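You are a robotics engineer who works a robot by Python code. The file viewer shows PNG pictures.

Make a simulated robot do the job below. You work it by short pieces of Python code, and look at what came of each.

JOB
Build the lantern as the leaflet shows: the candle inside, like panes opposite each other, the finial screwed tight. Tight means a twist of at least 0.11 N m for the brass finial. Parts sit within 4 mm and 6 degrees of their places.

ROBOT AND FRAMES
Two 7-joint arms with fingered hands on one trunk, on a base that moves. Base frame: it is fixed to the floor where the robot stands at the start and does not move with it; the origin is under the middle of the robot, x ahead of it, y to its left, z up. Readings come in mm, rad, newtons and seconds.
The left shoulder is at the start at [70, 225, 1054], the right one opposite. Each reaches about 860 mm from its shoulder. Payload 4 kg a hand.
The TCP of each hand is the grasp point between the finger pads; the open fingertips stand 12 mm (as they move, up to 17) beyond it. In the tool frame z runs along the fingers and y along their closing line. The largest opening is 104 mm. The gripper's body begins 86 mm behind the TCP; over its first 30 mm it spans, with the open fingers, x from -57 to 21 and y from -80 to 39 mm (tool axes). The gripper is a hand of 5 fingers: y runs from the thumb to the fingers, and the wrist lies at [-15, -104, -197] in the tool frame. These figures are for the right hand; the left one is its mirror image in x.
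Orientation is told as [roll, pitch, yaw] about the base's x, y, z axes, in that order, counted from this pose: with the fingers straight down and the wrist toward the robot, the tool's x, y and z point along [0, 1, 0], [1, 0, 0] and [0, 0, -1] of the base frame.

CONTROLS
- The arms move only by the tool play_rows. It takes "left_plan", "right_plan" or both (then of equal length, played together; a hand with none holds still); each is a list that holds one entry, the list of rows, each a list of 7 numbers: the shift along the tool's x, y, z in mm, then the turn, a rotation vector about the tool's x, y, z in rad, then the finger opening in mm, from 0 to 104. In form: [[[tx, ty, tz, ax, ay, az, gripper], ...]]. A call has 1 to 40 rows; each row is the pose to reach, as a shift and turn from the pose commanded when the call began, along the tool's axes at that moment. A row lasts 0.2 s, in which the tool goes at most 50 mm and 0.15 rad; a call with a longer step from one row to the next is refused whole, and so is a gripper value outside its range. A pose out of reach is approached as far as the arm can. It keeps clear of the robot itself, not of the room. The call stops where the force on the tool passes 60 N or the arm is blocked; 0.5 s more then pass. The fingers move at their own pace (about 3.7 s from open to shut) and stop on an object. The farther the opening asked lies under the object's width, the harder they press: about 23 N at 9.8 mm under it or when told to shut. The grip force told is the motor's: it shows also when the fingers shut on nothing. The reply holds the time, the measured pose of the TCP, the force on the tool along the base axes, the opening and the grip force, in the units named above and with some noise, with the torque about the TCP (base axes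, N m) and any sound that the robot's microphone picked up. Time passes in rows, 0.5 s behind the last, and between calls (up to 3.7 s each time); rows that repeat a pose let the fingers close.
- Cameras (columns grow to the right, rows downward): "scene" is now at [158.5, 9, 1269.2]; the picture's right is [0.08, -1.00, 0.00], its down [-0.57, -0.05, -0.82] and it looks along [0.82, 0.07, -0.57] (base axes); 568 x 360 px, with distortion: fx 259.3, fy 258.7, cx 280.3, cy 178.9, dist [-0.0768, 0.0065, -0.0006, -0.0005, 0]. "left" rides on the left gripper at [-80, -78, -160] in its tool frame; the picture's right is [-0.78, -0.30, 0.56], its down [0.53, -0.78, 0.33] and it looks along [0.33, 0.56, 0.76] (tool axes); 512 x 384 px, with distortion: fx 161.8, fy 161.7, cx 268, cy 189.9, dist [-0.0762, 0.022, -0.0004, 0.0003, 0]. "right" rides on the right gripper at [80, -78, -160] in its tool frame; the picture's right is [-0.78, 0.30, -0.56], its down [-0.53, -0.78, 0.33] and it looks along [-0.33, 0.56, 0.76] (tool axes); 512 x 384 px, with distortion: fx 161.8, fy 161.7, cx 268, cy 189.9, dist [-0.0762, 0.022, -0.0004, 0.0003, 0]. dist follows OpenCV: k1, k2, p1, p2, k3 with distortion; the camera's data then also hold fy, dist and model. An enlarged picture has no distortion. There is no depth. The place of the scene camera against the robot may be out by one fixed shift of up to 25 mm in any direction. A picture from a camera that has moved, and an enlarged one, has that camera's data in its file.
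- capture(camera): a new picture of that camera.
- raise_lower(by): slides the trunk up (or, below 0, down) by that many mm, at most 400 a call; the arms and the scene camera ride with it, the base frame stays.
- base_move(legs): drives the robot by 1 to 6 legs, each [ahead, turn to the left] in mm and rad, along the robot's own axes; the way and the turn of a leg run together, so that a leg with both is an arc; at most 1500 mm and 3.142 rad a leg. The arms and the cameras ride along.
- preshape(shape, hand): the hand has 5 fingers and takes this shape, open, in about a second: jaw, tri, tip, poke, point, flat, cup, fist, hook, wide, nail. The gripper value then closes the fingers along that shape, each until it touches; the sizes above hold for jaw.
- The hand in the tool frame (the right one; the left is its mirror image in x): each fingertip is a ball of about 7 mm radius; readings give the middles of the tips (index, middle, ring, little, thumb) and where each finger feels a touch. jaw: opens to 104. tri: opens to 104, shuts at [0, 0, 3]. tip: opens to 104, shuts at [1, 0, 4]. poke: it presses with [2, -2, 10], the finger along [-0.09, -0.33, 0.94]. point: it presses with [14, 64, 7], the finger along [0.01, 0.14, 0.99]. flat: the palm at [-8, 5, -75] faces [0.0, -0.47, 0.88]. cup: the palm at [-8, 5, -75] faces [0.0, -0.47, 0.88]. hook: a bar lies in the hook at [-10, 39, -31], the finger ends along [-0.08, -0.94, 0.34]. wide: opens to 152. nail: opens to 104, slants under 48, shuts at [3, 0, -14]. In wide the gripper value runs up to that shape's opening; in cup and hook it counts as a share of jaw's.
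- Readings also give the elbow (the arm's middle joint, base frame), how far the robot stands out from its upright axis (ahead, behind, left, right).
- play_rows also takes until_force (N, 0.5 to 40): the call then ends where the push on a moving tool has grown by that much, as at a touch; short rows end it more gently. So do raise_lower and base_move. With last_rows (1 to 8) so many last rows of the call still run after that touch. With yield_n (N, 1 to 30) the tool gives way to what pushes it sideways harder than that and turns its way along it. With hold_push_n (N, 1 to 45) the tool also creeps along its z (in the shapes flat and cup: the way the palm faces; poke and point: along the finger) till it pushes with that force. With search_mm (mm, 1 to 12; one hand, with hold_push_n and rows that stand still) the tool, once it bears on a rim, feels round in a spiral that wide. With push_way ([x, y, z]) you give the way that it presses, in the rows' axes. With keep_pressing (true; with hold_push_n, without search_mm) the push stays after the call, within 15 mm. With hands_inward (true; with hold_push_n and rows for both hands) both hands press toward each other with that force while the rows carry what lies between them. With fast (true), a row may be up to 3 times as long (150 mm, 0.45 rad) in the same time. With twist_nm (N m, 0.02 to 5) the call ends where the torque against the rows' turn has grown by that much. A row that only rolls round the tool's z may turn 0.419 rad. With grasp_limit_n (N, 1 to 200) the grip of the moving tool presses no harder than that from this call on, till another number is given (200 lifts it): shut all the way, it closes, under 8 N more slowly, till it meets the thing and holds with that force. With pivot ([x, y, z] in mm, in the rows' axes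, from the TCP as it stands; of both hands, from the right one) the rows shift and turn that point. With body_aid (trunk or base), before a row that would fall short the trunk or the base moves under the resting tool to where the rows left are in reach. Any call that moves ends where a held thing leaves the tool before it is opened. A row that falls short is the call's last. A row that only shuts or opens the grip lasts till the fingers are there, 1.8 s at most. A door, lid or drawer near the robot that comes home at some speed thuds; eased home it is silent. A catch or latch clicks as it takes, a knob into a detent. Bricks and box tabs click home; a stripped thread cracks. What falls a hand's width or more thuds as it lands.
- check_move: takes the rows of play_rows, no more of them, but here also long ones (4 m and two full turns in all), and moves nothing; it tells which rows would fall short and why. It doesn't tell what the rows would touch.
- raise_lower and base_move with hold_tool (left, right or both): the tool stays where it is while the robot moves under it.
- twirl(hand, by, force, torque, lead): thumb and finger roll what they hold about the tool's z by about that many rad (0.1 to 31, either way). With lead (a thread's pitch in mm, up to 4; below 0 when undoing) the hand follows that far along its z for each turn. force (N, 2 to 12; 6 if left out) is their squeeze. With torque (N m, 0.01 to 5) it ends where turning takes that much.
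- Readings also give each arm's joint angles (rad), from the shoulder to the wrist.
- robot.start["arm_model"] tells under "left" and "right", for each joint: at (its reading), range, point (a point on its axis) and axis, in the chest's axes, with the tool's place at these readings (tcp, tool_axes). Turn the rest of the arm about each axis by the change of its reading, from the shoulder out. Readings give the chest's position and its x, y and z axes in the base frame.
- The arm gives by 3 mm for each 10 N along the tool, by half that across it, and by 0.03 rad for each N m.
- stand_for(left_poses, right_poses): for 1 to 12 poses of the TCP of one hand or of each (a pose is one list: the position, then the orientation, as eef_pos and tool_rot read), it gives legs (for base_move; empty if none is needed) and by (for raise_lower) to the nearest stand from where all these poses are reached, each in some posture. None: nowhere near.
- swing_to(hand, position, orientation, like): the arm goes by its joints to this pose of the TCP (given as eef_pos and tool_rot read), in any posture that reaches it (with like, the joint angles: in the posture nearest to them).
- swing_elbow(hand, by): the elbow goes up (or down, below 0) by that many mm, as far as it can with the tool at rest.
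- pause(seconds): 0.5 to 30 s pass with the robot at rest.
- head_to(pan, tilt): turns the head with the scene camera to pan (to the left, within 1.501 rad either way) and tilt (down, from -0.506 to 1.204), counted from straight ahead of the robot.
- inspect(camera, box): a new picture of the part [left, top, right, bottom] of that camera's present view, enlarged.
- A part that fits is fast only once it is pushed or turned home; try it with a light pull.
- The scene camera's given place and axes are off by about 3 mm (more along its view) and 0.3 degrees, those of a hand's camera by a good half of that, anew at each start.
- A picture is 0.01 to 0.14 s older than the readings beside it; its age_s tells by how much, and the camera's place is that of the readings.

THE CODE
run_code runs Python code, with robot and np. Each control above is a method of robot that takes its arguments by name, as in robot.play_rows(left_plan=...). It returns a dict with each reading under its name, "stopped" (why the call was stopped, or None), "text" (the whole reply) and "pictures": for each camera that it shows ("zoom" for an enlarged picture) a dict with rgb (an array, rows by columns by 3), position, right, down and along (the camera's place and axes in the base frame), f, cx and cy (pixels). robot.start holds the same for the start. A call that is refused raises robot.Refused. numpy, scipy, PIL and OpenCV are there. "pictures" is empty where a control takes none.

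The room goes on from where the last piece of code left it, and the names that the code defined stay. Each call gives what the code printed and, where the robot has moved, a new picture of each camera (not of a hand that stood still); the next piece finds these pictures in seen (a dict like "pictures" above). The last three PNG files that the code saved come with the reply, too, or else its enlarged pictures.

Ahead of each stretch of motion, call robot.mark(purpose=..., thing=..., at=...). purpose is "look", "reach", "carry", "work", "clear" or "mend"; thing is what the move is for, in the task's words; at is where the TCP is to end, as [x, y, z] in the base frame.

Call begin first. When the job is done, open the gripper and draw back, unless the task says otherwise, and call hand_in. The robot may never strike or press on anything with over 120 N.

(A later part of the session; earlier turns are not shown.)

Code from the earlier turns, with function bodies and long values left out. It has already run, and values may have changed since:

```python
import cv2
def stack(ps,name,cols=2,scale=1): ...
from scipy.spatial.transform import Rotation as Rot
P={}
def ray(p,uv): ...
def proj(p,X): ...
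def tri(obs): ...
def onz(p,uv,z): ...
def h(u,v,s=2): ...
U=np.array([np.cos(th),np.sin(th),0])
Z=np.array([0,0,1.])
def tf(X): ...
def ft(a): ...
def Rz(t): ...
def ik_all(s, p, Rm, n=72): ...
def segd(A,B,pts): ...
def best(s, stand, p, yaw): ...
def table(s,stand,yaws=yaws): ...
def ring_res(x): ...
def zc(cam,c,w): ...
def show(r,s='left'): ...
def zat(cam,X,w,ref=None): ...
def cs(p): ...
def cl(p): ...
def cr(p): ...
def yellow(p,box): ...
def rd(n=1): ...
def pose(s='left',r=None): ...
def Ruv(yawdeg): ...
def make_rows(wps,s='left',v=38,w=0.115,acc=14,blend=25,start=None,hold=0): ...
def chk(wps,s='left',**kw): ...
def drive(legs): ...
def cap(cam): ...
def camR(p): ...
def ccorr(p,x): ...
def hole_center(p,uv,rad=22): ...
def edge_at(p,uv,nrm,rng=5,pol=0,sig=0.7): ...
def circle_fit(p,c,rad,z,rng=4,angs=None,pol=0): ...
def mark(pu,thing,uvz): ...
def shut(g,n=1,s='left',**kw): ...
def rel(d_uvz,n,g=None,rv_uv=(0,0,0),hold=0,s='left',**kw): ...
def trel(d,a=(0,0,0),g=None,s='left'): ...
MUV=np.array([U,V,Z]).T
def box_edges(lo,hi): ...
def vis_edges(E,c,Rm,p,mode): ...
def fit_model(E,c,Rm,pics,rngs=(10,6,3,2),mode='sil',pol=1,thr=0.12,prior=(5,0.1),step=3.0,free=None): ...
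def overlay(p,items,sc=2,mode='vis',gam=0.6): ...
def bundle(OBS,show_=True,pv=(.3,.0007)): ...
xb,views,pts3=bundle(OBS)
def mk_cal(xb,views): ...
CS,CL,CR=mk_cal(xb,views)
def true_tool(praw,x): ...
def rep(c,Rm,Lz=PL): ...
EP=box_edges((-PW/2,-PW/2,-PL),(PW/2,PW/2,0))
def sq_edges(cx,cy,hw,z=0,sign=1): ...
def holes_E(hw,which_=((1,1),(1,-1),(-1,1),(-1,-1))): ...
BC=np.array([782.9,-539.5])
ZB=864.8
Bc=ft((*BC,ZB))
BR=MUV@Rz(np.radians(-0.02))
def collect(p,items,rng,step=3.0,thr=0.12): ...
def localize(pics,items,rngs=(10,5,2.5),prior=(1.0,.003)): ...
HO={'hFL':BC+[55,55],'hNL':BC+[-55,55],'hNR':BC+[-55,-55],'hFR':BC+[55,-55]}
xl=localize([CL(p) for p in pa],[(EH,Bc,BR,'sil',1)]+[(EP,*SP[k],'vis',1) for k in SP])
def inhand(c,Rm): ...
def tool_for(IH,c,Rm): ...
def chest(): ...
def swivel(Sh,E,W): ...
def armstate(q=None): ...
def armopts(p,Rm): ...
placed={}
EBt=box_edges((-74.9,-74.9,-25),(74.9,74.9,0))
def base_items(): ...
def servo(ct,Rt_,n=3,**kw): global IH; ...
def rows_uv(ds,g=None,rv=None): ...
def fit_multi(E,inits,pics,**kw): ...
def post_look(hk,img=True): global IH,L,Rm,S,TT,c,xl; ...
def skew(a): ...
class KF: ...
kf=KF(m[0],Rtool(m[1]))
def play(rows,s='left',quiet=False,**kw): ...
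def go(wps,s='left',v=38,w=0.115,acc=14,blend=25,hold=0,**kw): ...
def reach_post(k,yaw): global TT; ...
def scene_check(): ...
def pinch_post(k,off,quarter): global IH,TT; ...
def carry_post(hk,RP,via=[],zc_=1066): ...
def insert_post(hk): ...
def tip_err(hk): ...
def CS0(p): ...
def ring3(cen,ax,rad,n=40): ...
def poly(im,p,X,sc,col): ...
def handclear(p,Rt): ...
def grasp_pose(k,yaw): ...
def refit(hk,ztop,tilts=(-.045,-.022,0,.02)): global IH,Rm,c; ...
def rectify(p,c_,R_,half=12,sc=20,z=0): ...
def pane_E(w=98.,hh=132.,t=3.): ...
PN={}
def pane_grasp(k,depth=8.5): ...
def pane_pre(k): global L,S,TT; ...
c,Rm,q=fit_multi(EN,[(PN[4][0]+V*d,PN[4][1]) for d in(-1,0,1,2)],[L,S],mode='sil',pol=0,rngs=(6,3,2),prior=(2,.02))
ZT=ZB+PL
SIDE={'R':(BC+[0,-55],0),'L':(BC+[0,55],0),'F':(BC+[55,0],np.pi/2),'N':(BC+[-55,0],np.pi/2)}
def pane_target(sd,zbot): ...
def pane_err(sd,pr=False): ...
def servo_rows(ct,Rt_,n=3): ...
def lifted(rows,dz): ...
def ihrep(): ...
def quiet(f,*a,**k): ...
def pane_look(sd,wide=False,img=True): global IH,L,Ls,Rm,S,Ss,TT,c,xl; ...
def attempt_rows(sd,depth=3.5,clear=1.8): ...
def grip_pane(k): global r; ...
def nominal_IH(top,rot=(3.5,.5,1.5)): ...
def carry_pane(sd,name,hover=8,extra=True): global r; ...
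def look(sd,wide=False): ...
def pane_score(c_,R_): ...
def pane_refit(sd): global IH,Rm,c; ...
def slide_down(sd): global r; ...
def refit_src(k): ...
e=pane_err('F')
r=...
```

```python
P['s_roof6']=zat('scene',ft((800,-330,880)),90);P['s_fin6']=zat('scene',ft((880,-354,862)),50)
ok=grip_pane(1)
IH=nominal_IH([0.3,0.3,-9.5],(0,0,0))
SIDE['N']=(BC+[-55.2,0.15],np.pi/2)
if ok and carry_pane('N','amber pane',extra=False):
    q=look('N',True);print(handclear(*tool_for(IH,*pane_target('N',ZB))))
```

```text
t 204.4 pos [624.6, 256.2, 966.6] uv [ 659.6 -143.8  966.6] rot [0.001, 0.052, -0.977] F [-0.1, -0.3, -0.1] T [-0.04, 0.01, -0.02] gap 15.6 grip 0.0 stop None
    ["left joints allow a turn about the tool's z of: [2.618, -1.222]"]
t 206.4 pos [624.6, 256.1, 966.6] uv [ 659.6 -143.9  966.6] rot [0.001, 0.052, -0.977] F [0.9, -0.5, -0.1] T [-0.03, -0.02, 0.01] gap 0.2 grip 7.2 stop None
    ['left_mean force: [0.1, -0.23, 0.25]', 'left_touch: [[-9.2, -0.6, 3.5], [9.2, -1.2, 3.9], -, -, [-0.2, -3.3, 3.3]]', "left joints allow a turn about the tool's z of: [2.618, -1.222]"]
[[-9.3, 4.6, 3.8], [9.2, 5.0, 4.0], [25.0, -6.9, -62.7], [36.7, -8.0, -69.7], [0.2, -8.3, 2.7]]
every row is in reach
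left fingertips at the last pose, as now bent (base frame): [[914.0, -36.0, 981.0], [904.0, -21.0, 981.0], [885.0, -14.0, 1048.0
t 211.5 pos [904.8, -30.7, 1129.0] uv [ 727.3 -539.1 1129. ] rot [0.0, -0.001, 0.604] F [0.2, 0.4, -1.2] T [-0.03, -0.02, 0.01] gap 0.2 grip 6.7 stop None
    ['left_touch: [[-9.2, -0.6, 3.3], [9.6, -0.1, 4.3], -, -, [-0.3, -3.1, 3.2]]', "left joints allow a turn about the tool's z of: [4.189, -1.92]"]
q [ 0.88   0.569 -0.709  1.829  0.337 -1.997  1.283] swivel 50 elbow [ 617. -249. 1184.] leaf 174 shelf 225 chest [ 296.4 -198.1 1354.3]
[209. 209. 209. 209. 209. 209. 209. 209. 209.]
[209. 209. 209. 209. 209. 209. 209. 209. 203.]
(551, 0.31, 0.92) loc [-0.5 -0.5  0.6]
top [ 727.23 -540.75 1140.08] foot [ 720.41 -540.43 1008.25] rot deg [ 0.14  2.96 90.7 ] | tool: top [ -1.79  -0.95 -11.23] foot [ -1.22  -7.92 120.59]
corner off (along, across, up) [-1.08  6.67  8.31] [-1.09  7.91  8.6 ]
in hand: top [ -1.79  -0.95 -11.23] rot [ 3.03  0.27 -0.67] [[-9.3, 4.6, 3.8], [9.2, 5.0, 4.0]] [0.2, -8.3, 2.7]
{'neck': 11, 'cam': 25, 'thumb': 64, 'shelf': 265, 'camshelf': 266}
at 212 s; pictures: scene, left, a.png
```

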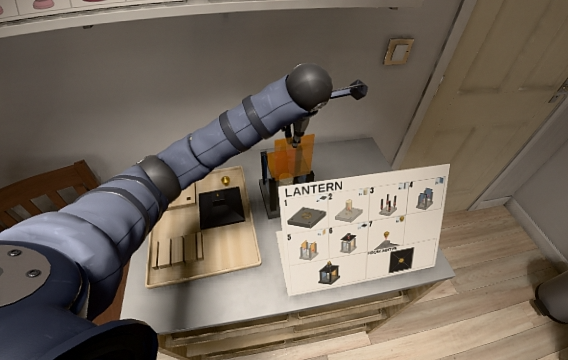

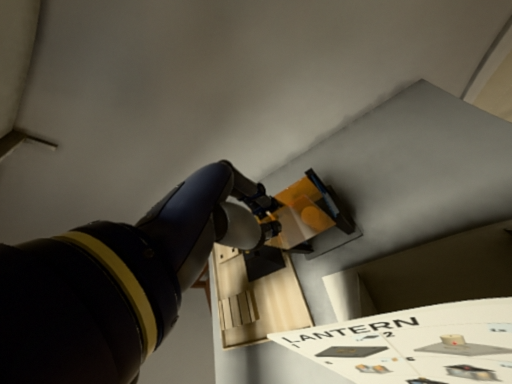

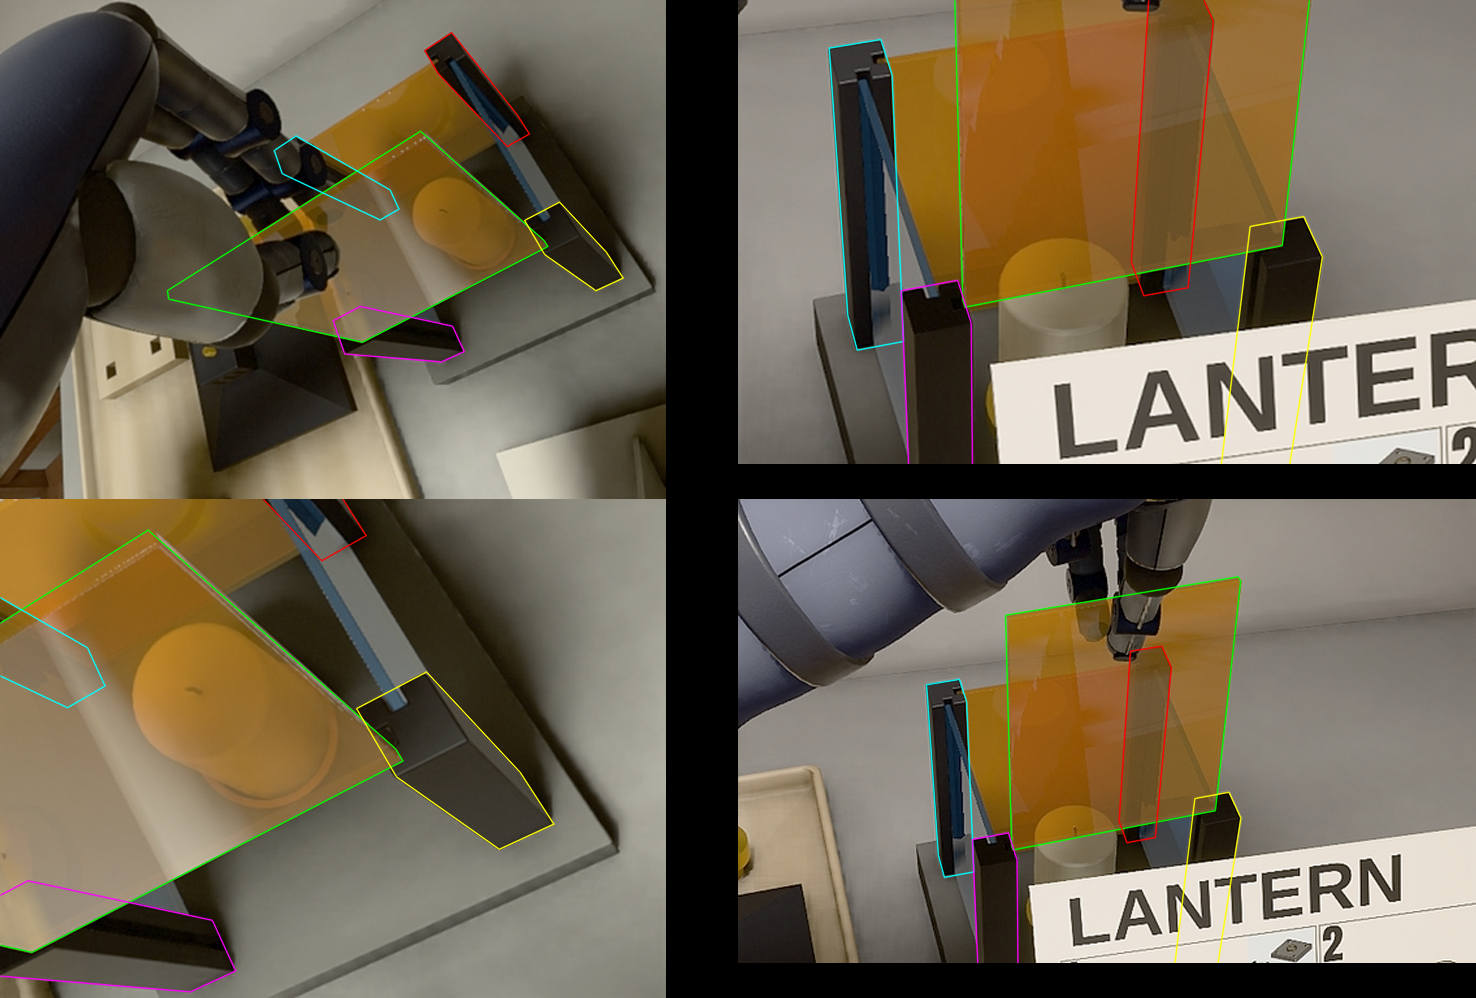

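```python
rows=servo_rows(*pane_target('N',ZT+3.5),4)
t=robot.check_move(left_plan=[rows+[servo_rows(*pane_target('N',ZT-z),1)[0] for z in range(0,140,27)]])['text'];print(t[:120])
if t.startswith('every row'):
    r=play(rows);armstate();q=look('N');print(handclear(*tool_for(IH,*pane_target('N',ZB))))
```

```text
every row is in reach
left fingertips at the last pose, as now bent (base frame): [[914.0, -34.0, 982.0], [904.0, -19.0,
t 212.5 pos [906.3, -29.1, 1126.7] uv [ 729.5 -538.6 1126.7] rot [-0.002, -0.051, 0.595] F [-0.6, 0.1, -0.4] T [-0.02, 0.02, 0.01] gap 0.2 grip 7.3 stop None
    ['left_touch: [[-8.7, -0.3, 4.0], [9.1, 0.4, 3.9], -, -, [0.1, -2.3, 3.8]]', "left joints allow a turn about the tool's z of: [4.189, -1.571]"]
q [ 0.862  0.583 -0.731  1.855  0.295 -1.97   1.292] swivel 51 elbow [ 616. -243. 1182.] leaf 171 shelf 235 chest [ 296.4 -198.2 1354.3]
[205. 206. 205. 206. 206. 206. 206. 206. 206.]
[204. 206. 206. 206. 206. 206. 206. 207. 201.]
(547, 0.27, 0.93) loc [-0.9 -0.8  1.2]
top [ 728.4  -539.52 1135.27] foot [ 728.73 -540.05 1003.28] rot deg [-0.23 -0.14 90.11] | tool: top [-1.35 -2.   -9.06] foot [ -1.48  -8.12 122.8 ]
corner off (along, across, up) [-0.7  -1.14  3.67] [-0.7  -0.92  3.28]
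in hand: top [-1.35 -2.   -9.06] rot [ 2.66 -0.04 -0.68] [[-8.5, 5.4, 3.6], [9.2, 5.0, 4.0]] [0.2, -8.3, 2.7]
{'neck': 15, 'cam': 28, 'thumb': 64, 'shelf': 262, 'camshelf': 263}
at 213 s; pictures: scene, left, a.png
```

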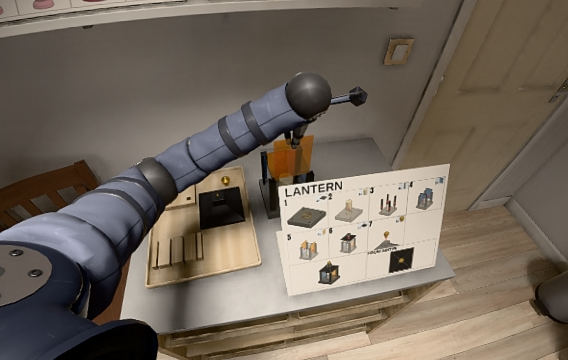

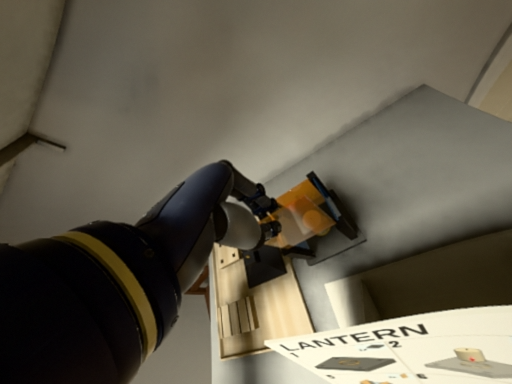

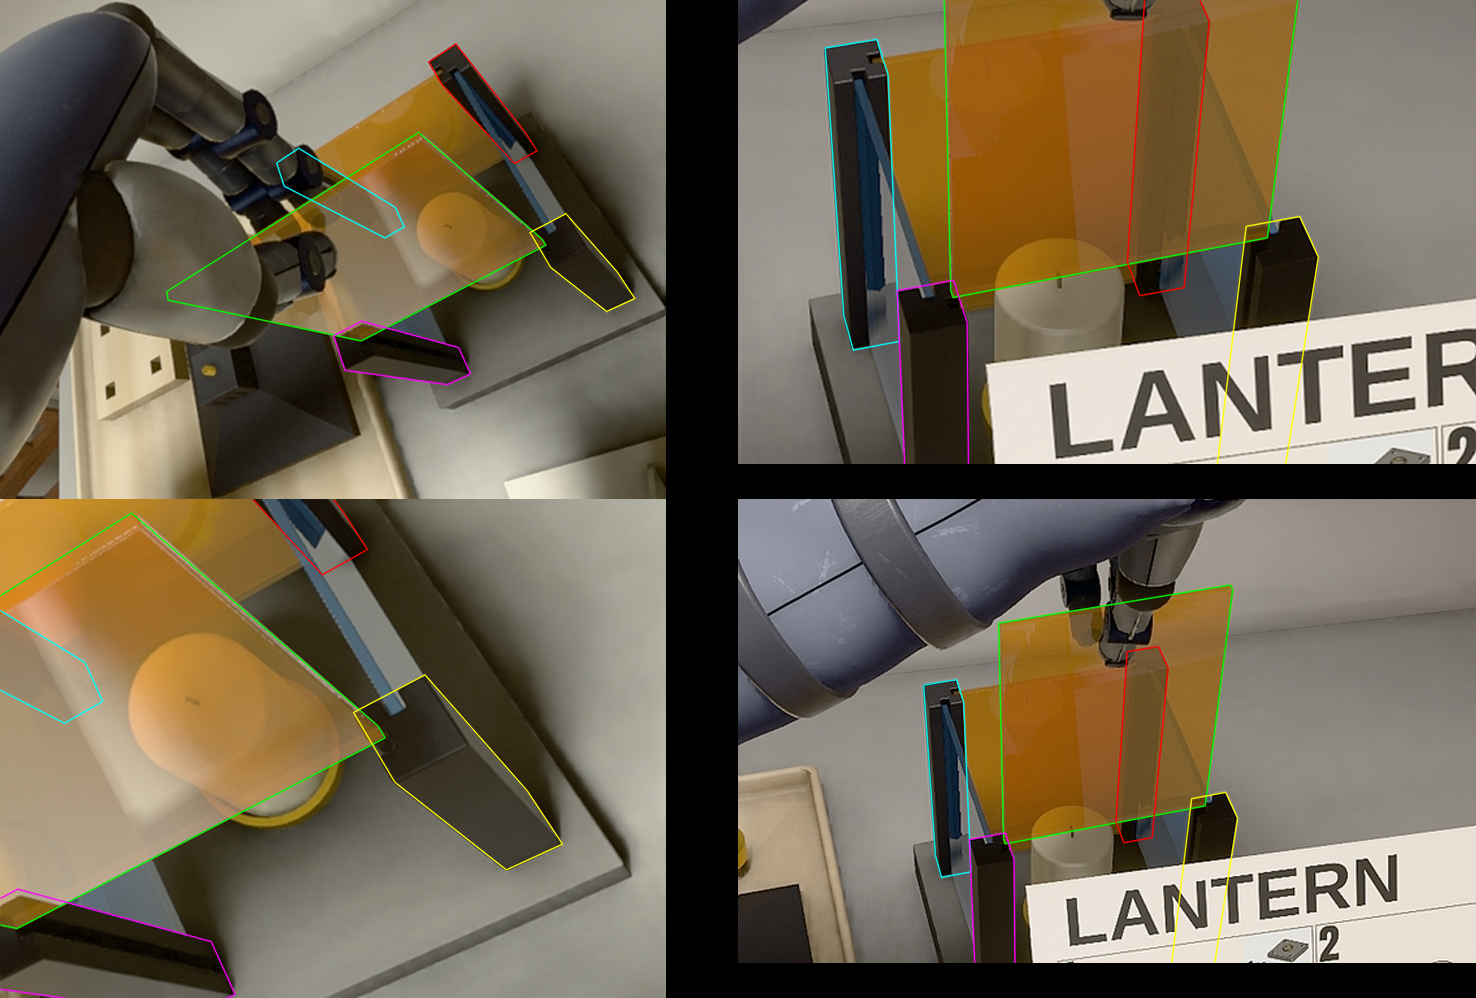

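```python
armopts(*tool_for(IH,*pane_target('N',ZB)))
SIDE['N']=(BC+[-55.05,0.15],np.pi/2)
r=play(attempt_rows('N',3.5));q=look('N');e=pane_err('N')
if e[:,2].max()<-2.2 and np.abs(e[:,1]).max()<1.3 and abs(r['left_contact_force'][2]+0.7)<2: slide_down('N');print(handclear(*pose()))
```

```text
sw 12 mg 0.39 leaf 60 shelf 300 [ 0.38  0.13 -0.23  1.71 -0.35 -1.62  0.85]
  sw 27 mg 0.34 leaf 59 shelf 300 [ 0.44  0.31 -0.42  1.71 -0.17 -1.67  1.05]
  sw 42 mg 0.33 leaf 64 shelf 300 [ 0.54  0.48 -0.64  1.71  0.02 -1.68  1.25]
  sw 57 mg 0.35 leaf 71 shelf 300 [ 0.7   0.61 -0.9   1.71  0.21 -1.66  1.46]
  sw 72 mg 0.41 leaf 75 shelf 297 [ 0.91  0.71 -1.21  1.71  0.39 -1.6   1.65]
  sw 87 mg 0.50 leaf 75 shelf 248 [ 1.16  0.75 -1.55  1.71  0.55 -1.51  1.83]
  sw 102 mg 0.62 leaf 75 shelf 212 [ 1.41  0.72 -1.9   1.71  0.69 -1.39  2.  ]
t 213.6 pos [904.4, -27.8, 1118.6] uv [ 728.7 -536.4 1118.6] rot [-0.002, -0.053, 0.586] F [0.0, 0.2, -1.6] T [-0.02, 0.01, -0.02] gap 0.2 grip 6.7 stop None
    ['left_touch: [[-8.0, -0.2, 3.8], [9.3, -0.1, 4.1], -, -, [0.4, -2.8, 2.9]]', "left joints allow a turn about the tool's z of: [4.189, -1.571]"]
[206. 206. 206. 206. 206. 206. 206. 206. 206.]
[205. 206. 206. 206. 206. 206. 206. 205. 200.]
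(543, 0.22, 0.95) loc [-0.3 -1.3  0. ]
top [ 727.51 -537.79 1128.59] foot [ 727.28 -538.71  996.59] rot deg [-0.4   0.1  89.86] | tool: top [-0.42 -1.66 -9.75] foot [ -0.56  -8.85 122.06]
corner off (along, across, up) [ 0.64  0.67 -2.86] [ 0.64  0.47 -3.55]
in hand: top [-0.42 -1.66 -9.75] rot [ 3.12 -0.04 -0.87] [[-8.5, 5.4, 3.6], [9.2, 5.0, 4.0]] [0.2, -8.3, 2.7]
t 219.8 pos [905.1, -29.2, 987.5] uv [ 728.4 -538.   987.5] rot [0.005, -0.049, 0.586] F [-0.1, 0.9, 1.3] T [0.0, 0.03, 0.0] gap 0.2 grip 7.6 stop stopped in row 14 (left hand): the force on the tool changed by as much as was asked; the commanded pose now lies on the row's line, as far along as the tool got
    ['left_touch: [[-7.7, 0.1, 4.9], [9.8, -1.3, 3.1], -, -, [0.1, -3.2, 3.3]]', "left joints allow a turn about the tool's z of: [4.014, -1.745]", "stopped in row 14 (left hand): the force on the tool changed by as much as was asked; the commanded pose now lies on the row's line, as far along as the tool got"]
q [ 0.658  0.583 -0.843  1.71   0.159 -1.672  1.412] swivel 54 elbow [ 587. -215. 1138.] leaf 68 shelf 303 chest [ 296.5 -196.6 1353.8]
[105. 105. 102. 108. 109. 109.  87.  88.  88.]
[104. 108.  98. 106. 109. 106. 105. 105. 104.]
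(308, 0.28, 0.97) loc [ 0.  -0.5  0.4]
top [ 723.66 -544.27 1003.78] foot [ 725.46 -544.54  871.79] rot deg [-0.12 -0.78 89.41] | tool: top [ -5.8   -4.65 -16.79] foot [ -6.54  -9.31 115.13]
corner off (along, across, up) [  -5.18    2.88 -127.91] [  -5.19    1.89 -128.1 ]
in hand: top [ -5.8   -4.65 -16.79] rot [ 2.02 -0.31 -0.55] [[-8.5, 5.4, 3.6], [9.2, 5.0, 4.0]] [-0.1, -8.8, 1.8]
{'neck': 13, 'cam': 26, 'thumb': 63, 'shelf': 264, 'camshelf': 265}
at 220 s; pictures: scene, left, a.png
```

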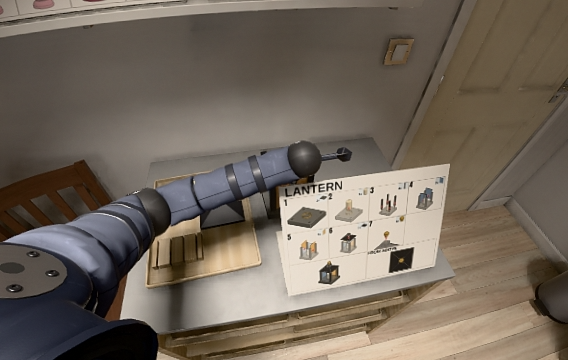

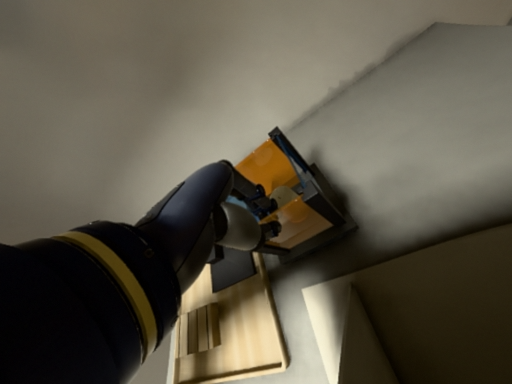

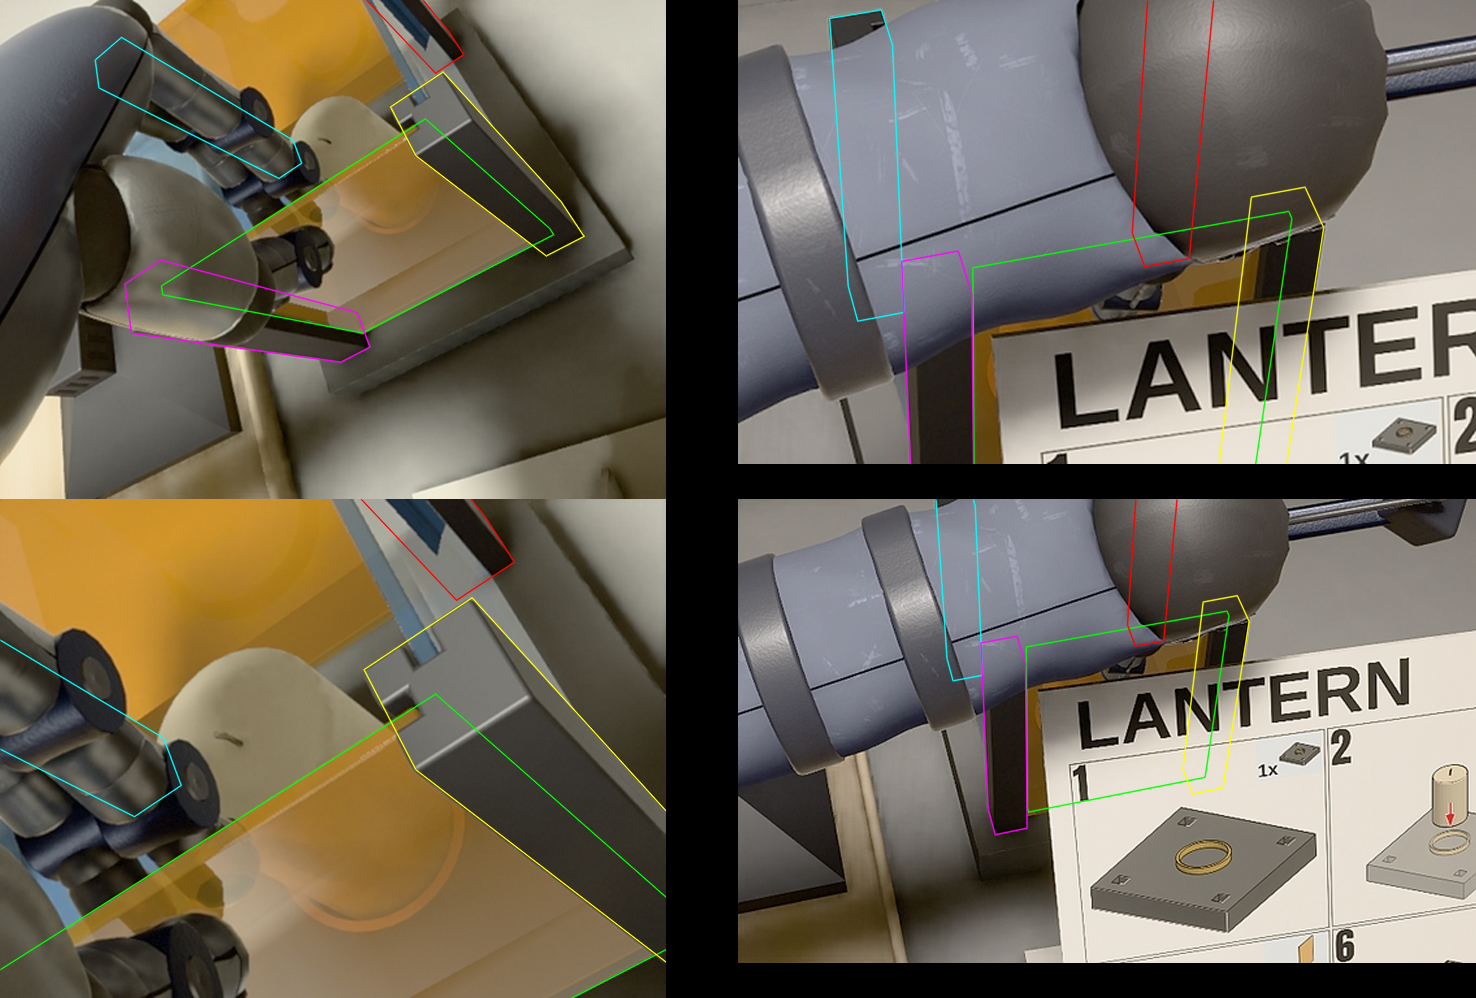

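```python
def CV(p,view):
    i='slr'.index(view[0]);j=views.index(view);q=ccorr(p,xb[6*i:6*i+6]+xb[21+6*j:27+6*j])
    if view[0]=='s': q['position']=q['position']+Rz(0 if view in('s0','s1') else -.146)@xb[18:21]
    return q
stack([overlay(CS(P['s_roof6']),[],2,gam=.6)],'a.png',1);stack([overlay(CV(P['l_roof4'],'l4'),[],2,gam=.6)],'b.png',1)
stack([overlay(CS(P['s_fin6']),[],2,gam=.8)],'c.png',1)
```

```text
at 220 s; pictures: a.png, b.png, c.png
```

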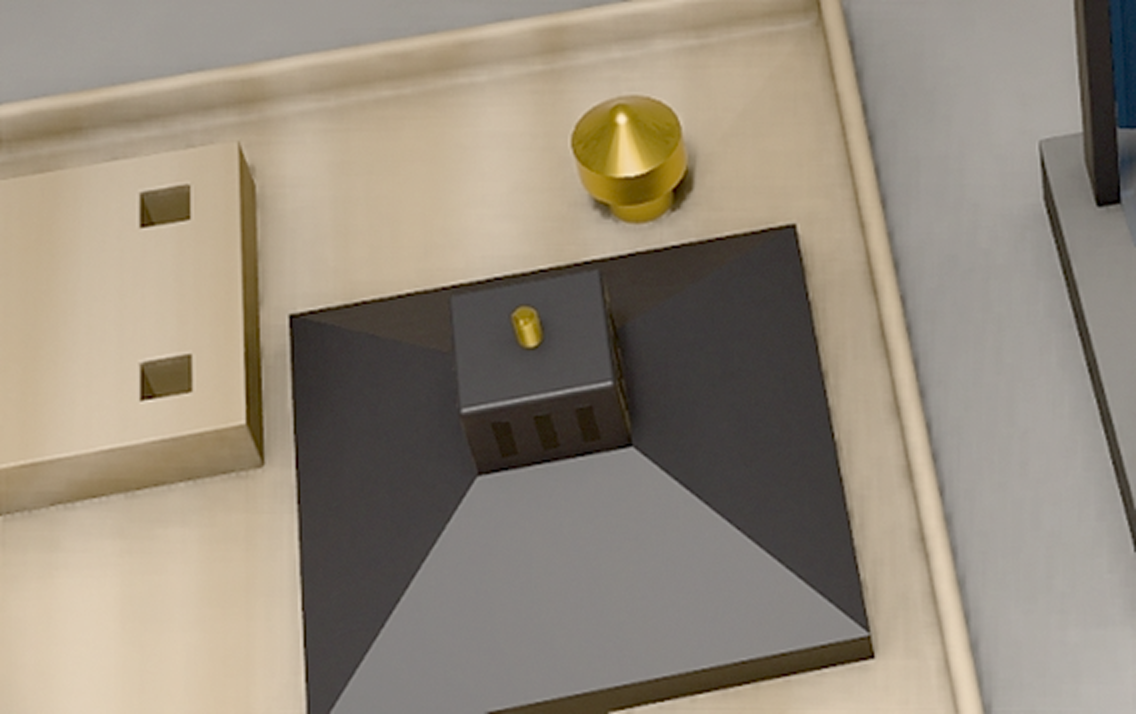

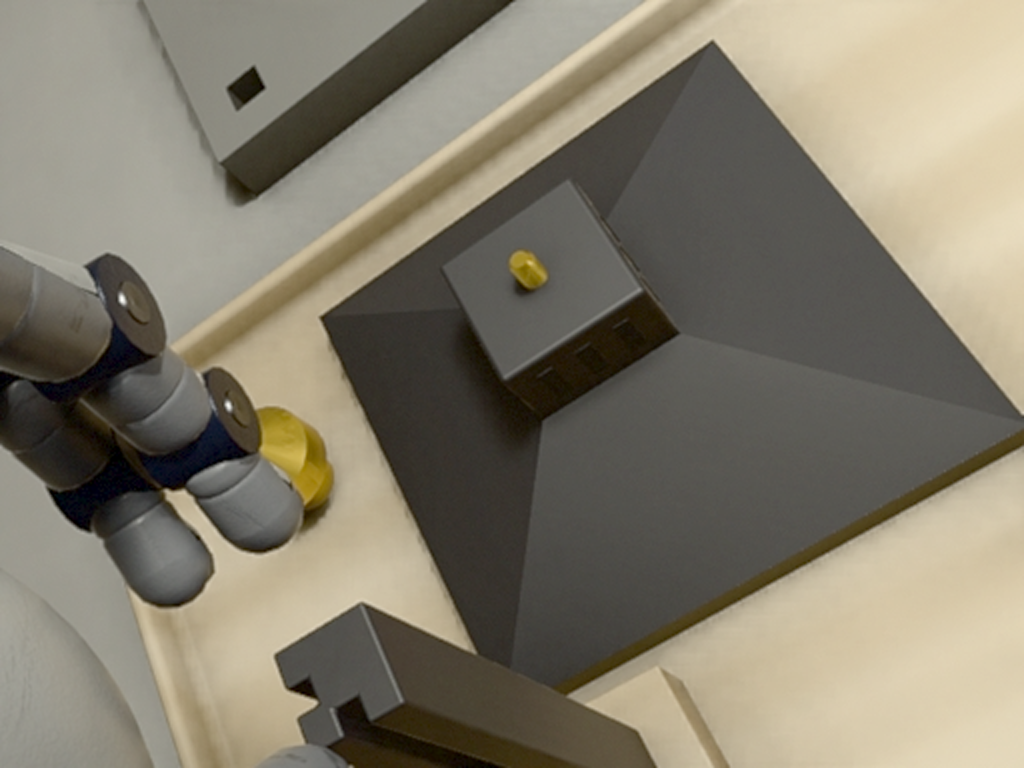

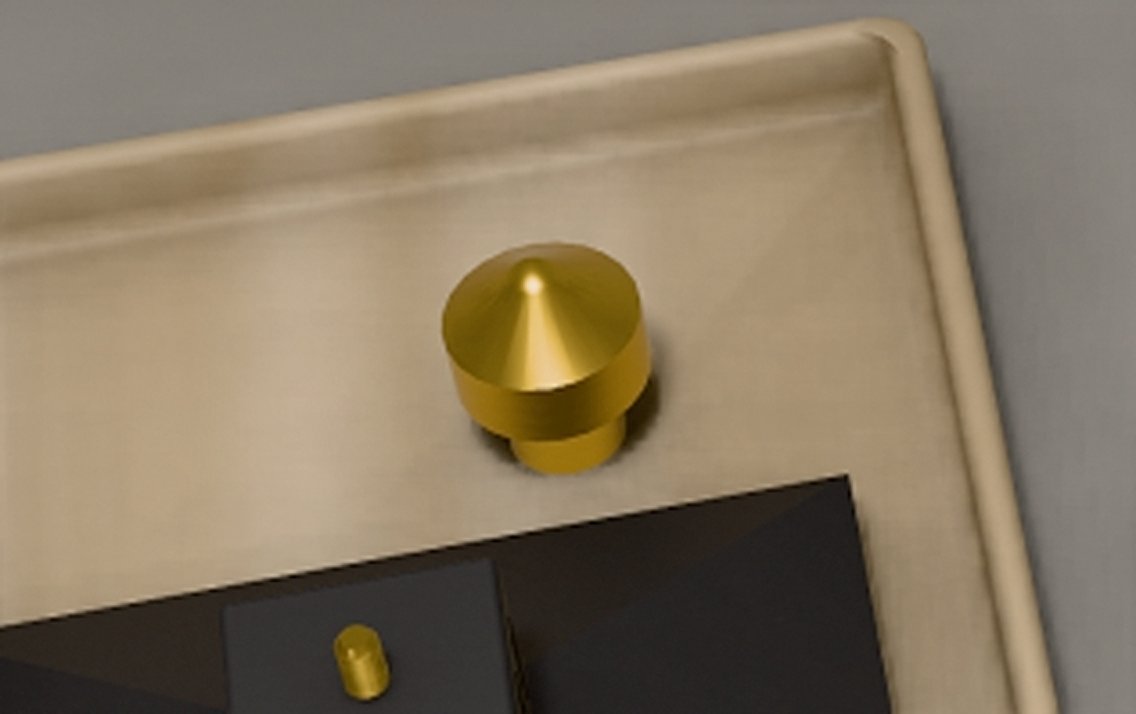

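```python
S6,L4r=CS(P['s_roof6']),CV(P['l_roof4'],'l4')
RF={}
for k,(a,b) in {'FR':((796,223),(321,316)),'NR':((870,635),(713,41)),'ch_FR':((598,269),(441,266)),'ch_NR':((613,383),(570,179)),'ch_NL':((460,410),(643,291)),'ch_FL':((451,295),(504,380)),'chb_NL':((478,475),(680,333)),'stud':((525,314),(521,262))}.items():
    X,e=tri([(S6,h(*a)),(L4r,h(*b))]);RF[k]=tf(X);print(k,tf(X).round(1),e)
print('FL',tf(onz(S6,h(289,315),RF['FR'][2])),'NL',tf(onz(L4r,h(1032,424),RF['FR'][2])))
def vertical_z(p,uv,xy):
    o,d=ray(p,uv);X=ft((*xy,0));t=((X-o)[:2]@d[:2])/(d[:2]@d[:2]);return (o+t*d)[2]
print('skirt bottom',vertical_z(S6,h(874,657),RF['NR'][:2]))
# finial: silhouette fit of a body of revolution
def fin_pts(x):
    u,v,r1,z1,z2,z3,r0=x;a=np.linspace(0,2*np.pi,48,endpoint=False);cs_=np.c_[np.cos(a),np.sin(a)]
    ring=lambda r_,z_:np.c_[np.array([u,v])+r_*cs_,np.full(48,z_)]@MUV.T
    return [ring(r0,844.2),ring(r0,z1),ring(r1,z1),ring(r1,z2),ring(1.5,z3)]
fp=[CS(P['s_fin6']),CV(P['l_fin5'],'l5'),CV(P['r_tray'],'r0'),CV(P['s_roof1'],'s1'),CV(P['l_tray'],'l0'),CV(P['r_roof1'],'r1')]
x=np.array([880.6,-354.3,15.5,857,871,882,9.]);ims=[]
for p in fp:
    uv=proj(p,ft((x[0],x[1],864)))[0];sc_=p['f']/np.linalg.norm(ft((x[0],x[1],864))-p['position']);hw_=int(36*sc_)
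    k=360/(2*hw_);M=np.array([[k,0,180-k*uv[0]],[0,k,180-k*uv[1]]]);im=cv2.warpAffine(p['rgb'],M,(360,360),flags=cv2.INTER_CUBIC)
    for rg in fin_pts(x):
        q=proj(p,rg)@M[:,:2].T+M[:,2]
        for a in q[::2]: cv2.circle(im,tuple(np.round(a).astype(int).tolist()),1,(0,80,255),-1)
    ims.append(im)
stack(ims,'a.png',3,1.2)
```

```text
FR [ 852.  -395.2  855. ] [0.35, 0.35]
NR [ 716.7 -394.1  854.2] [0.12, 0.12]
ch_FR [ 802.7 -344.9  909.8] [0.06, 0.06]
ch_NR [ 766.4 -344.5  909.2] [0.29, 0.29]
ch_NL [ 766.9 -308.   909.5] [0.31, 0.31]
ch_FL [ 803.2 -308.6  909.4] [0.26, 0.26]
chb_NL [ 766.2 -307.6  884.1] [0.11, 0.11]
stud [ 785.1 -326.7  918.6] [0.31, 0.31]
FL [ 853.175 -259.153  855.05 ] NL [ 717.05  -257.597  855.05 ]
skirt bottom 844.2491750826715
at 220 s; pictures: a.png
```

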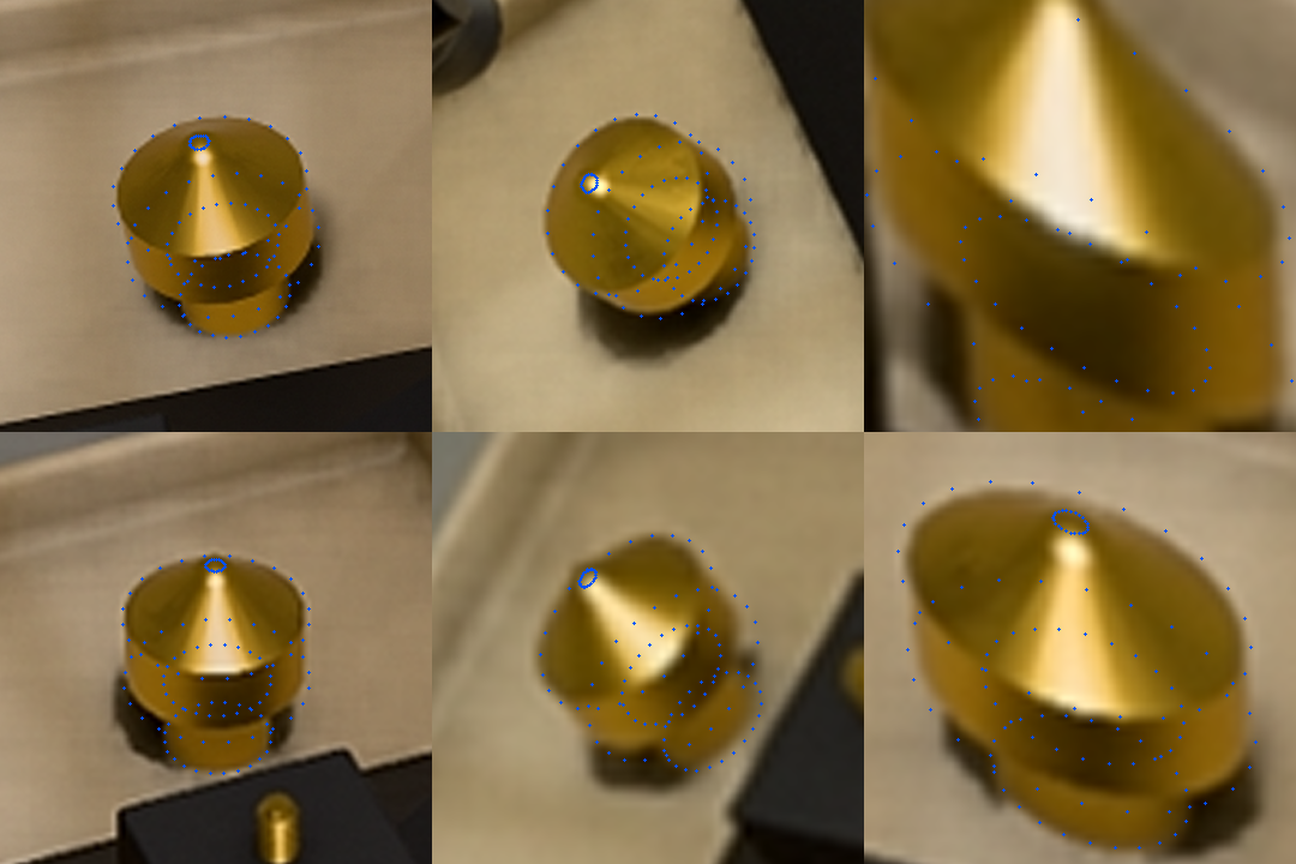

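```python
PN.pop(1,None)
RC=np.array([784.7,-326.5]);RH=68.05
ER=box_edges((-RH,-RH,0),(RH,RH,10.5));ECH=box_edges((-18.3,-18.3,39.9),(18.3,18.3,65.3))
EROOF=ER+ECH
Rc0,RR0=ft((*RC,844.2)),MUV@Rz(np.radians(-.6))
mark('clear','amber pane',(*SIDE['N'][0],1048))
r=play(rows_uv([(0,0,1)],g=22)+rows_uv([(0,0,2)]*3,g=22))
if r['left_finger_gap']<17: r=shut(22,1)
if r['left_finger_gap']>17:
    mark('reach','roof',(*RC,901.5))
    up=kf.p.copy();up[2]=1050
    wps=[(up,None,24),(ft((*RC,1050)),Ruv(-.6),58),(ft((*RC,901.5)),None,58)]
    r=go(wps,acc=9,blend=28);armstate()
    p=zat('left',ft((*RC,870)),190);x=localize([CL(p)],[(EROOF,Rc0,RR0,'vis',0)]);TT=true_tool(p,x);print(TT[1].T@(Rc0+[0,0,57]-TT[0]))
    stack([overlay(ccorr(CL(p),x),[(EROOF,Rc0,RR0)],1.3)],'a.png',1);scene_check()
```

```text
t 221.1 pos [907.0, -30.1, 989.2] uv [ 729.5 -539.8  989.2] rot [0.007, -0.049, 0.586] F [0.2, 0.7, 0.2] T [0.01, 0.02, -0.01] gap 20.9 grip 0.1 stop None
    ['left_mean force: [0.19, 0.23, 0.08]', "left joints allow a turn about the tool's z of: [4.014, -1.745]"]
t 224.9 pos [829.3, 176.2, 899.6] uv [ 782.7 -325.9  899.6] rot [-0.002, 0.0, 0.591] F [0.4, -0.4, 0.6] T [0.02, 0.0, 0.0] gap 56.3 grip 0.1 stop None
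    ["left joints allow a turn about the tool's z of: [0.873, -2.094]"]
q [ 0.138  1.049 -0.571  1.763  0.304 -1.147  1.424] swivel 80 elbow [ 558.  -36. 1186.] leaf 176 shelf 333 chest [ 296.9 -197.1 1355.5]
loc [-3.99 -0.77  1.85] [-1.6 21.9 -1.1] 224 0.5 0.78
[-0.744  0.787 -2.821]
base shift [-0.24 -0.08  0.  ] [-0. -0.  0.] (271, 0.1, 0.89)
hFR top off [0.4  0.97] (153, 0.05, 0.92)
hFL top off [0.23 1.6 ] (93, 0.2, 0.64)
hNL top off [-0.32  0.2 ] (164, 0.24, 0.96)
hNR top off [-0.23  0.27] (93, 0.28, 0.78)
at 225 s; pictures: scene, left, a.png, b.png
```

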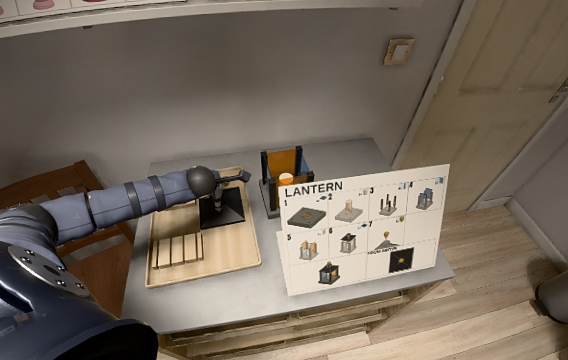

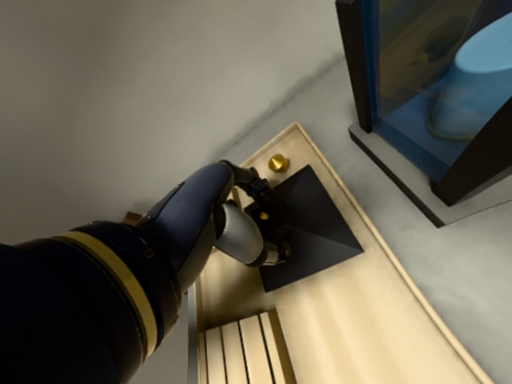

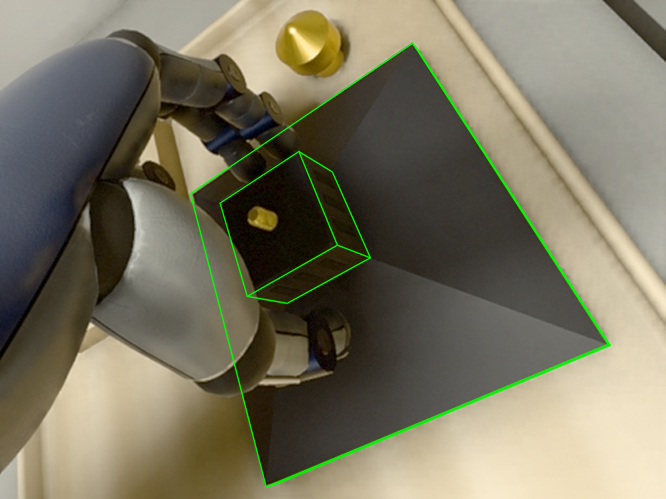

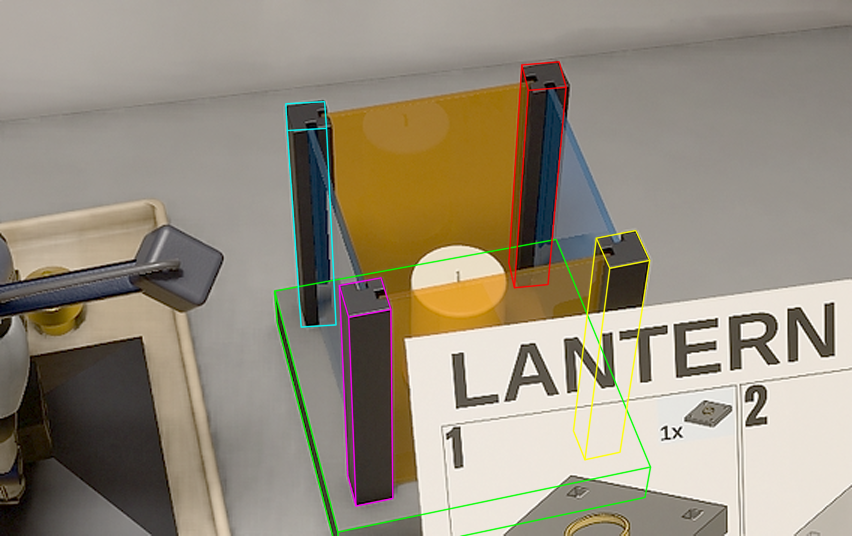

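```python
r=play([[-.3,.8,-.5,0,0,0,50.],[-.6,1.5,-1,0,0,0,44.]]+[[-.6,1.5,-1,0,0,0,15.]]*4,grasp_limit_n=14);print(r['left_fingertips'])
if r['left_grip_force']<11: r=shut(15,3)
def roof_look(wide=False):
    global TT,xl,Ls,Ss,c,Rm,IH
    p0,Rs=pose();ref=cap('left');refs=cap('scene');c0,R0_=p0+Rs@IH[0],Rs@IH[1]
    pa=[zat('left',c0+[0,0,15],190,ref),zat('left',ft((*HO['hNR'],930)),110,ref),zat('left',ft((*HO['hNL'],930)),110,ref)]
    xl=localize([CL(p) for p in pa],[(EBt,Bc,BR,'vis',0)]+[(EP,*placed[k],'vis',0) for k in('hNR','hNL')],rngs=(8,4,2.5));TT=true_tool(pa[0],xl)
    Ls=[ccorr(CL(p),xl) for p in pa[:1]];Ss=[CS(zat('scene',c0+[0,0,15],125,refs))]
    c0,R0_=TT[0]+TT[1]@IH[0],TT[1]@IH[1];piv=c0+R0_[:,2]*54
    rs=[(a,b,0) for a in(-.05,0,.05) for b in(-.04,0,.04)] if wide else [(0,0,0)]
    inits=[]
    for a in rs:
        for y in(-.03,0,.03):
            R_=Rot.from_rotvec(ft((a[0],a[1],y))).as_matrix()@R0_;inits.append((piv-R_[:,2]*54,R_))
    c,Rm,q=fit_multi(EROOF,inits,Ls+Ss,mode='sil',pol=0,rngs=(9,5,2.5,1.5),prior=(2,.03));print(q);IH=inhand(c,Rm)
    print('roof off',(tf(c)-np.r_[BC,ZT]).round(2),'rot',np.degrees(Rot.from_matrix(MUV.T@Rm).as_rotvec()).round(2),'in hand',IH[0].round(2))
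    stack([overlay(p,[(EROOF,c,Rm)]+[(EP,*placed[k]) for k in('hNR','hNL')],1.5,gam=.6,mode='vis') for p in(Ls[0],Ss[0])],'a.png');return q
if sum(t is not None for t in r['left_touch'])==3 and r['left_grip_force']>10:
    TT=pose();IH=inhand(Rc0,RR0);print(IH[0])
    pt,Rt=tool_for(IH,ft((*BC,ZT+24)),BR);mark('carry','roof',tf(pt-[0,0,30]))
    up=kf.p.copy();up[2]=pt[2]
    r=go([(up,None,None),(pt,Rt,None),(pt-[0,0,13],None,None)],v=32,acc=7,blend=30);armstate();print(r['left_fingertips'])
    roof_look(True)
```

```text
t 227.7 pos [830.2, 177.7, 901.6] uv [ 784.3 -325.2  901.6] rot [-0.002, 0.0, 0.591] F [-0.3, 1.0, 1.0] T [0.02, 0.0, -0.02] gap 32.9 grip 14.4 stop None
    ['left_mean force: [-0.02, 0.38, 0.27]', 'left_touch: [[-9.3, 19.8, 4.5], [8.2, 19.5, 4.0], -, -, [0.6, -19.0, 3.3]]', "left joints allow a turn about the tool's z of: [0.873, -2.094]"]
[[-9.1, 23.6, 3.6], [8.2, 23.7, 3.9], [25.0, -5.9, -64.2], [36.2, -6.7, -69.0], [0.0, -24.1, 3.0]]
[-1.227  0.444 57.403]
t 231.8 pos [949.7, -0.9, 1067.5] uv [ 781.2 -540.  1067.5] rot [0.004, 0.001, 0.602] F [0.1, 0.3, -0.7] T [-0.02, -0.01, -0.03] gap 32.7 grip 14.0 stop None
    ['left_touch: [[-8.8, 18.9, 2.7], [8.5, 18.8, 4.1], -, -, [0.7, -18.9, 3.2]]', "left joints allow a turn about the tool's z of: [2.793, -0.524]"]
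q [ 0.833  0.602 -0.738  1.623  0.323 -1.738  1.248] swivel 53 elbow [ 615. -233. 1179.] leaf 146 shelf 197 chest [ 297.  -197.2 1355.7]
[[-9.1, 23.6, 3.6], [8.2, 23.7, 3.9], [24.8, -5.1, -64.7], [37.1, -5.6, -70.4], [0.0, -24.1, 3.0]]
loc [-8.07 -3.61  6.22] [-13.   24.4  -2.3] 399 0.53 0.67
(369, 0.47, 0.89)
roof off [3.73 0.48 8.26] rot [ 0.18 -0.89  0.03] in hand [-2.09  1.81 57.45]
at 232 s; pictures: scene, left, a.png
```

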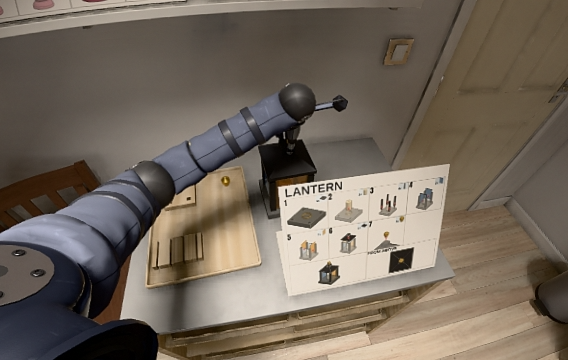

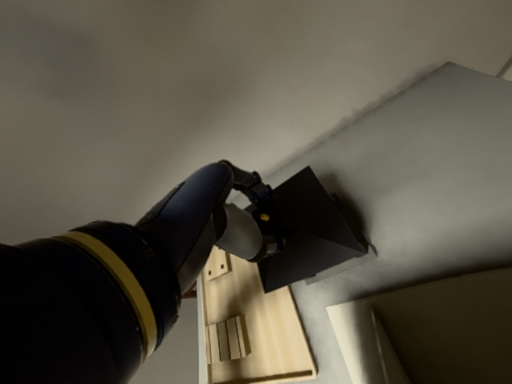

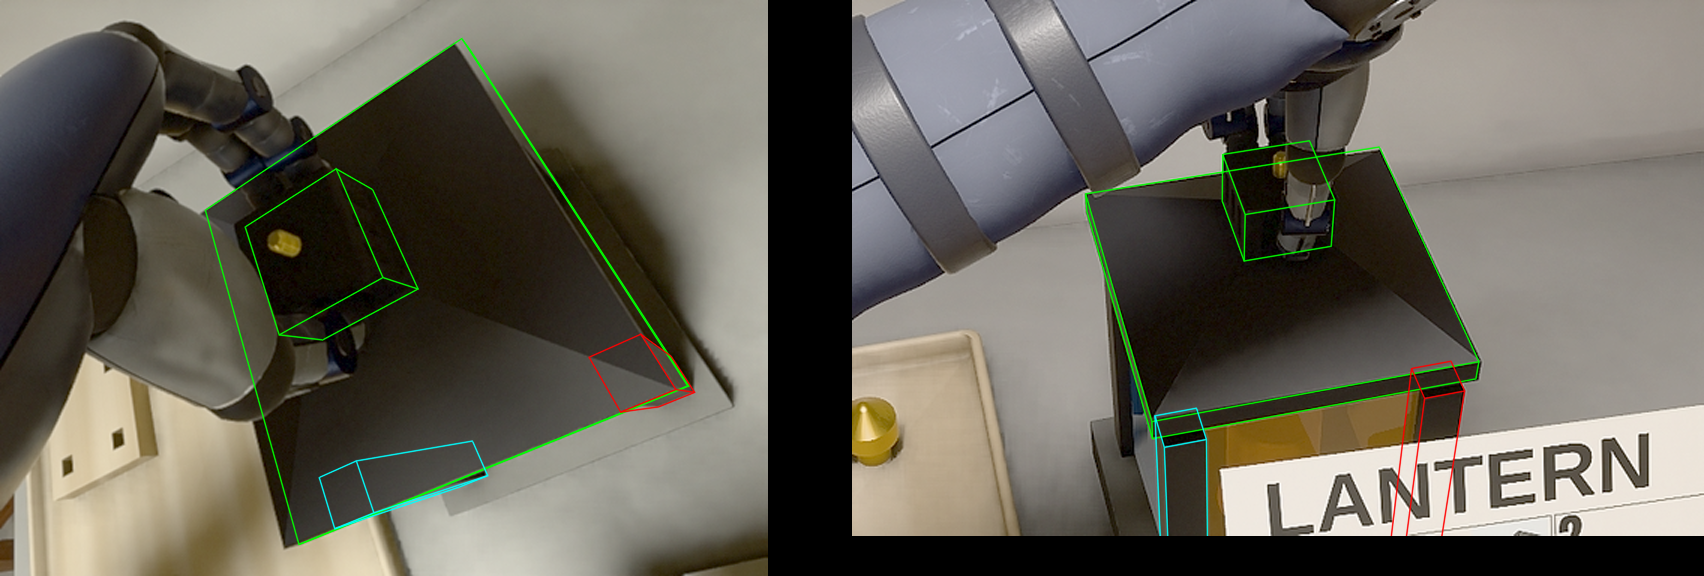

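```python
# holder block top from the steady scene picture
EBLK=box_edges((-50,-50,-18),(50,50,0));blkR=MUV@Rz(np.radians(-.65))
EBH=sum([sq_edges(30*a,30*b,6.8) for a in(-1,1) for b in(-1,1)],[])
sb=CS(zat('scene',ft((863,-199,862)),80))
blk_c,blk_R,q=fit_model(EBH,ft((863.4,-199.3,862.2)),blkR,[sb,S6],rngs=(6,3,2),step=1.5,free=[3,3,.01,1e-4,1e-4,.02]);print(tf(blk_c),q)
def top_edge(A,B,n): return (np.array(A,float),np.array(B,float),1e3*Z+np.array(n),-1e3*Z+np.array(n))
EBn=[top_edge((-74.9,-74.9,0),(-74.9,74.9,0),(-1,0,0)),top_edge((-74.9,-74.9,0),(0,-74.9,0),(0,-1,0)),top_edge((-74.9,74.9,0),(-62,74.9,0),(0,1,0))]
ref=cap('left');pa=[zat('left',X,85,ref) for X in(ft((708,-614,ZB)),ft((708,-465,ZB)),blk_c)]
stack([overlay(CL(p),[(EBt,Bc,BR),(EBH,blk_c,blk_R)],1.2) for p in pa]+[overlay(sb,[(EBH,blk_c,blk_R)],1.)],'a.png')
stack([overlay(CL(p),[],2) for p in pa[:2]],'b.png')
```

```text
[ 864.085 -198.772  862.2  ] (121, 0.45, 0.87)
at 232 s; pictures: a.png
```

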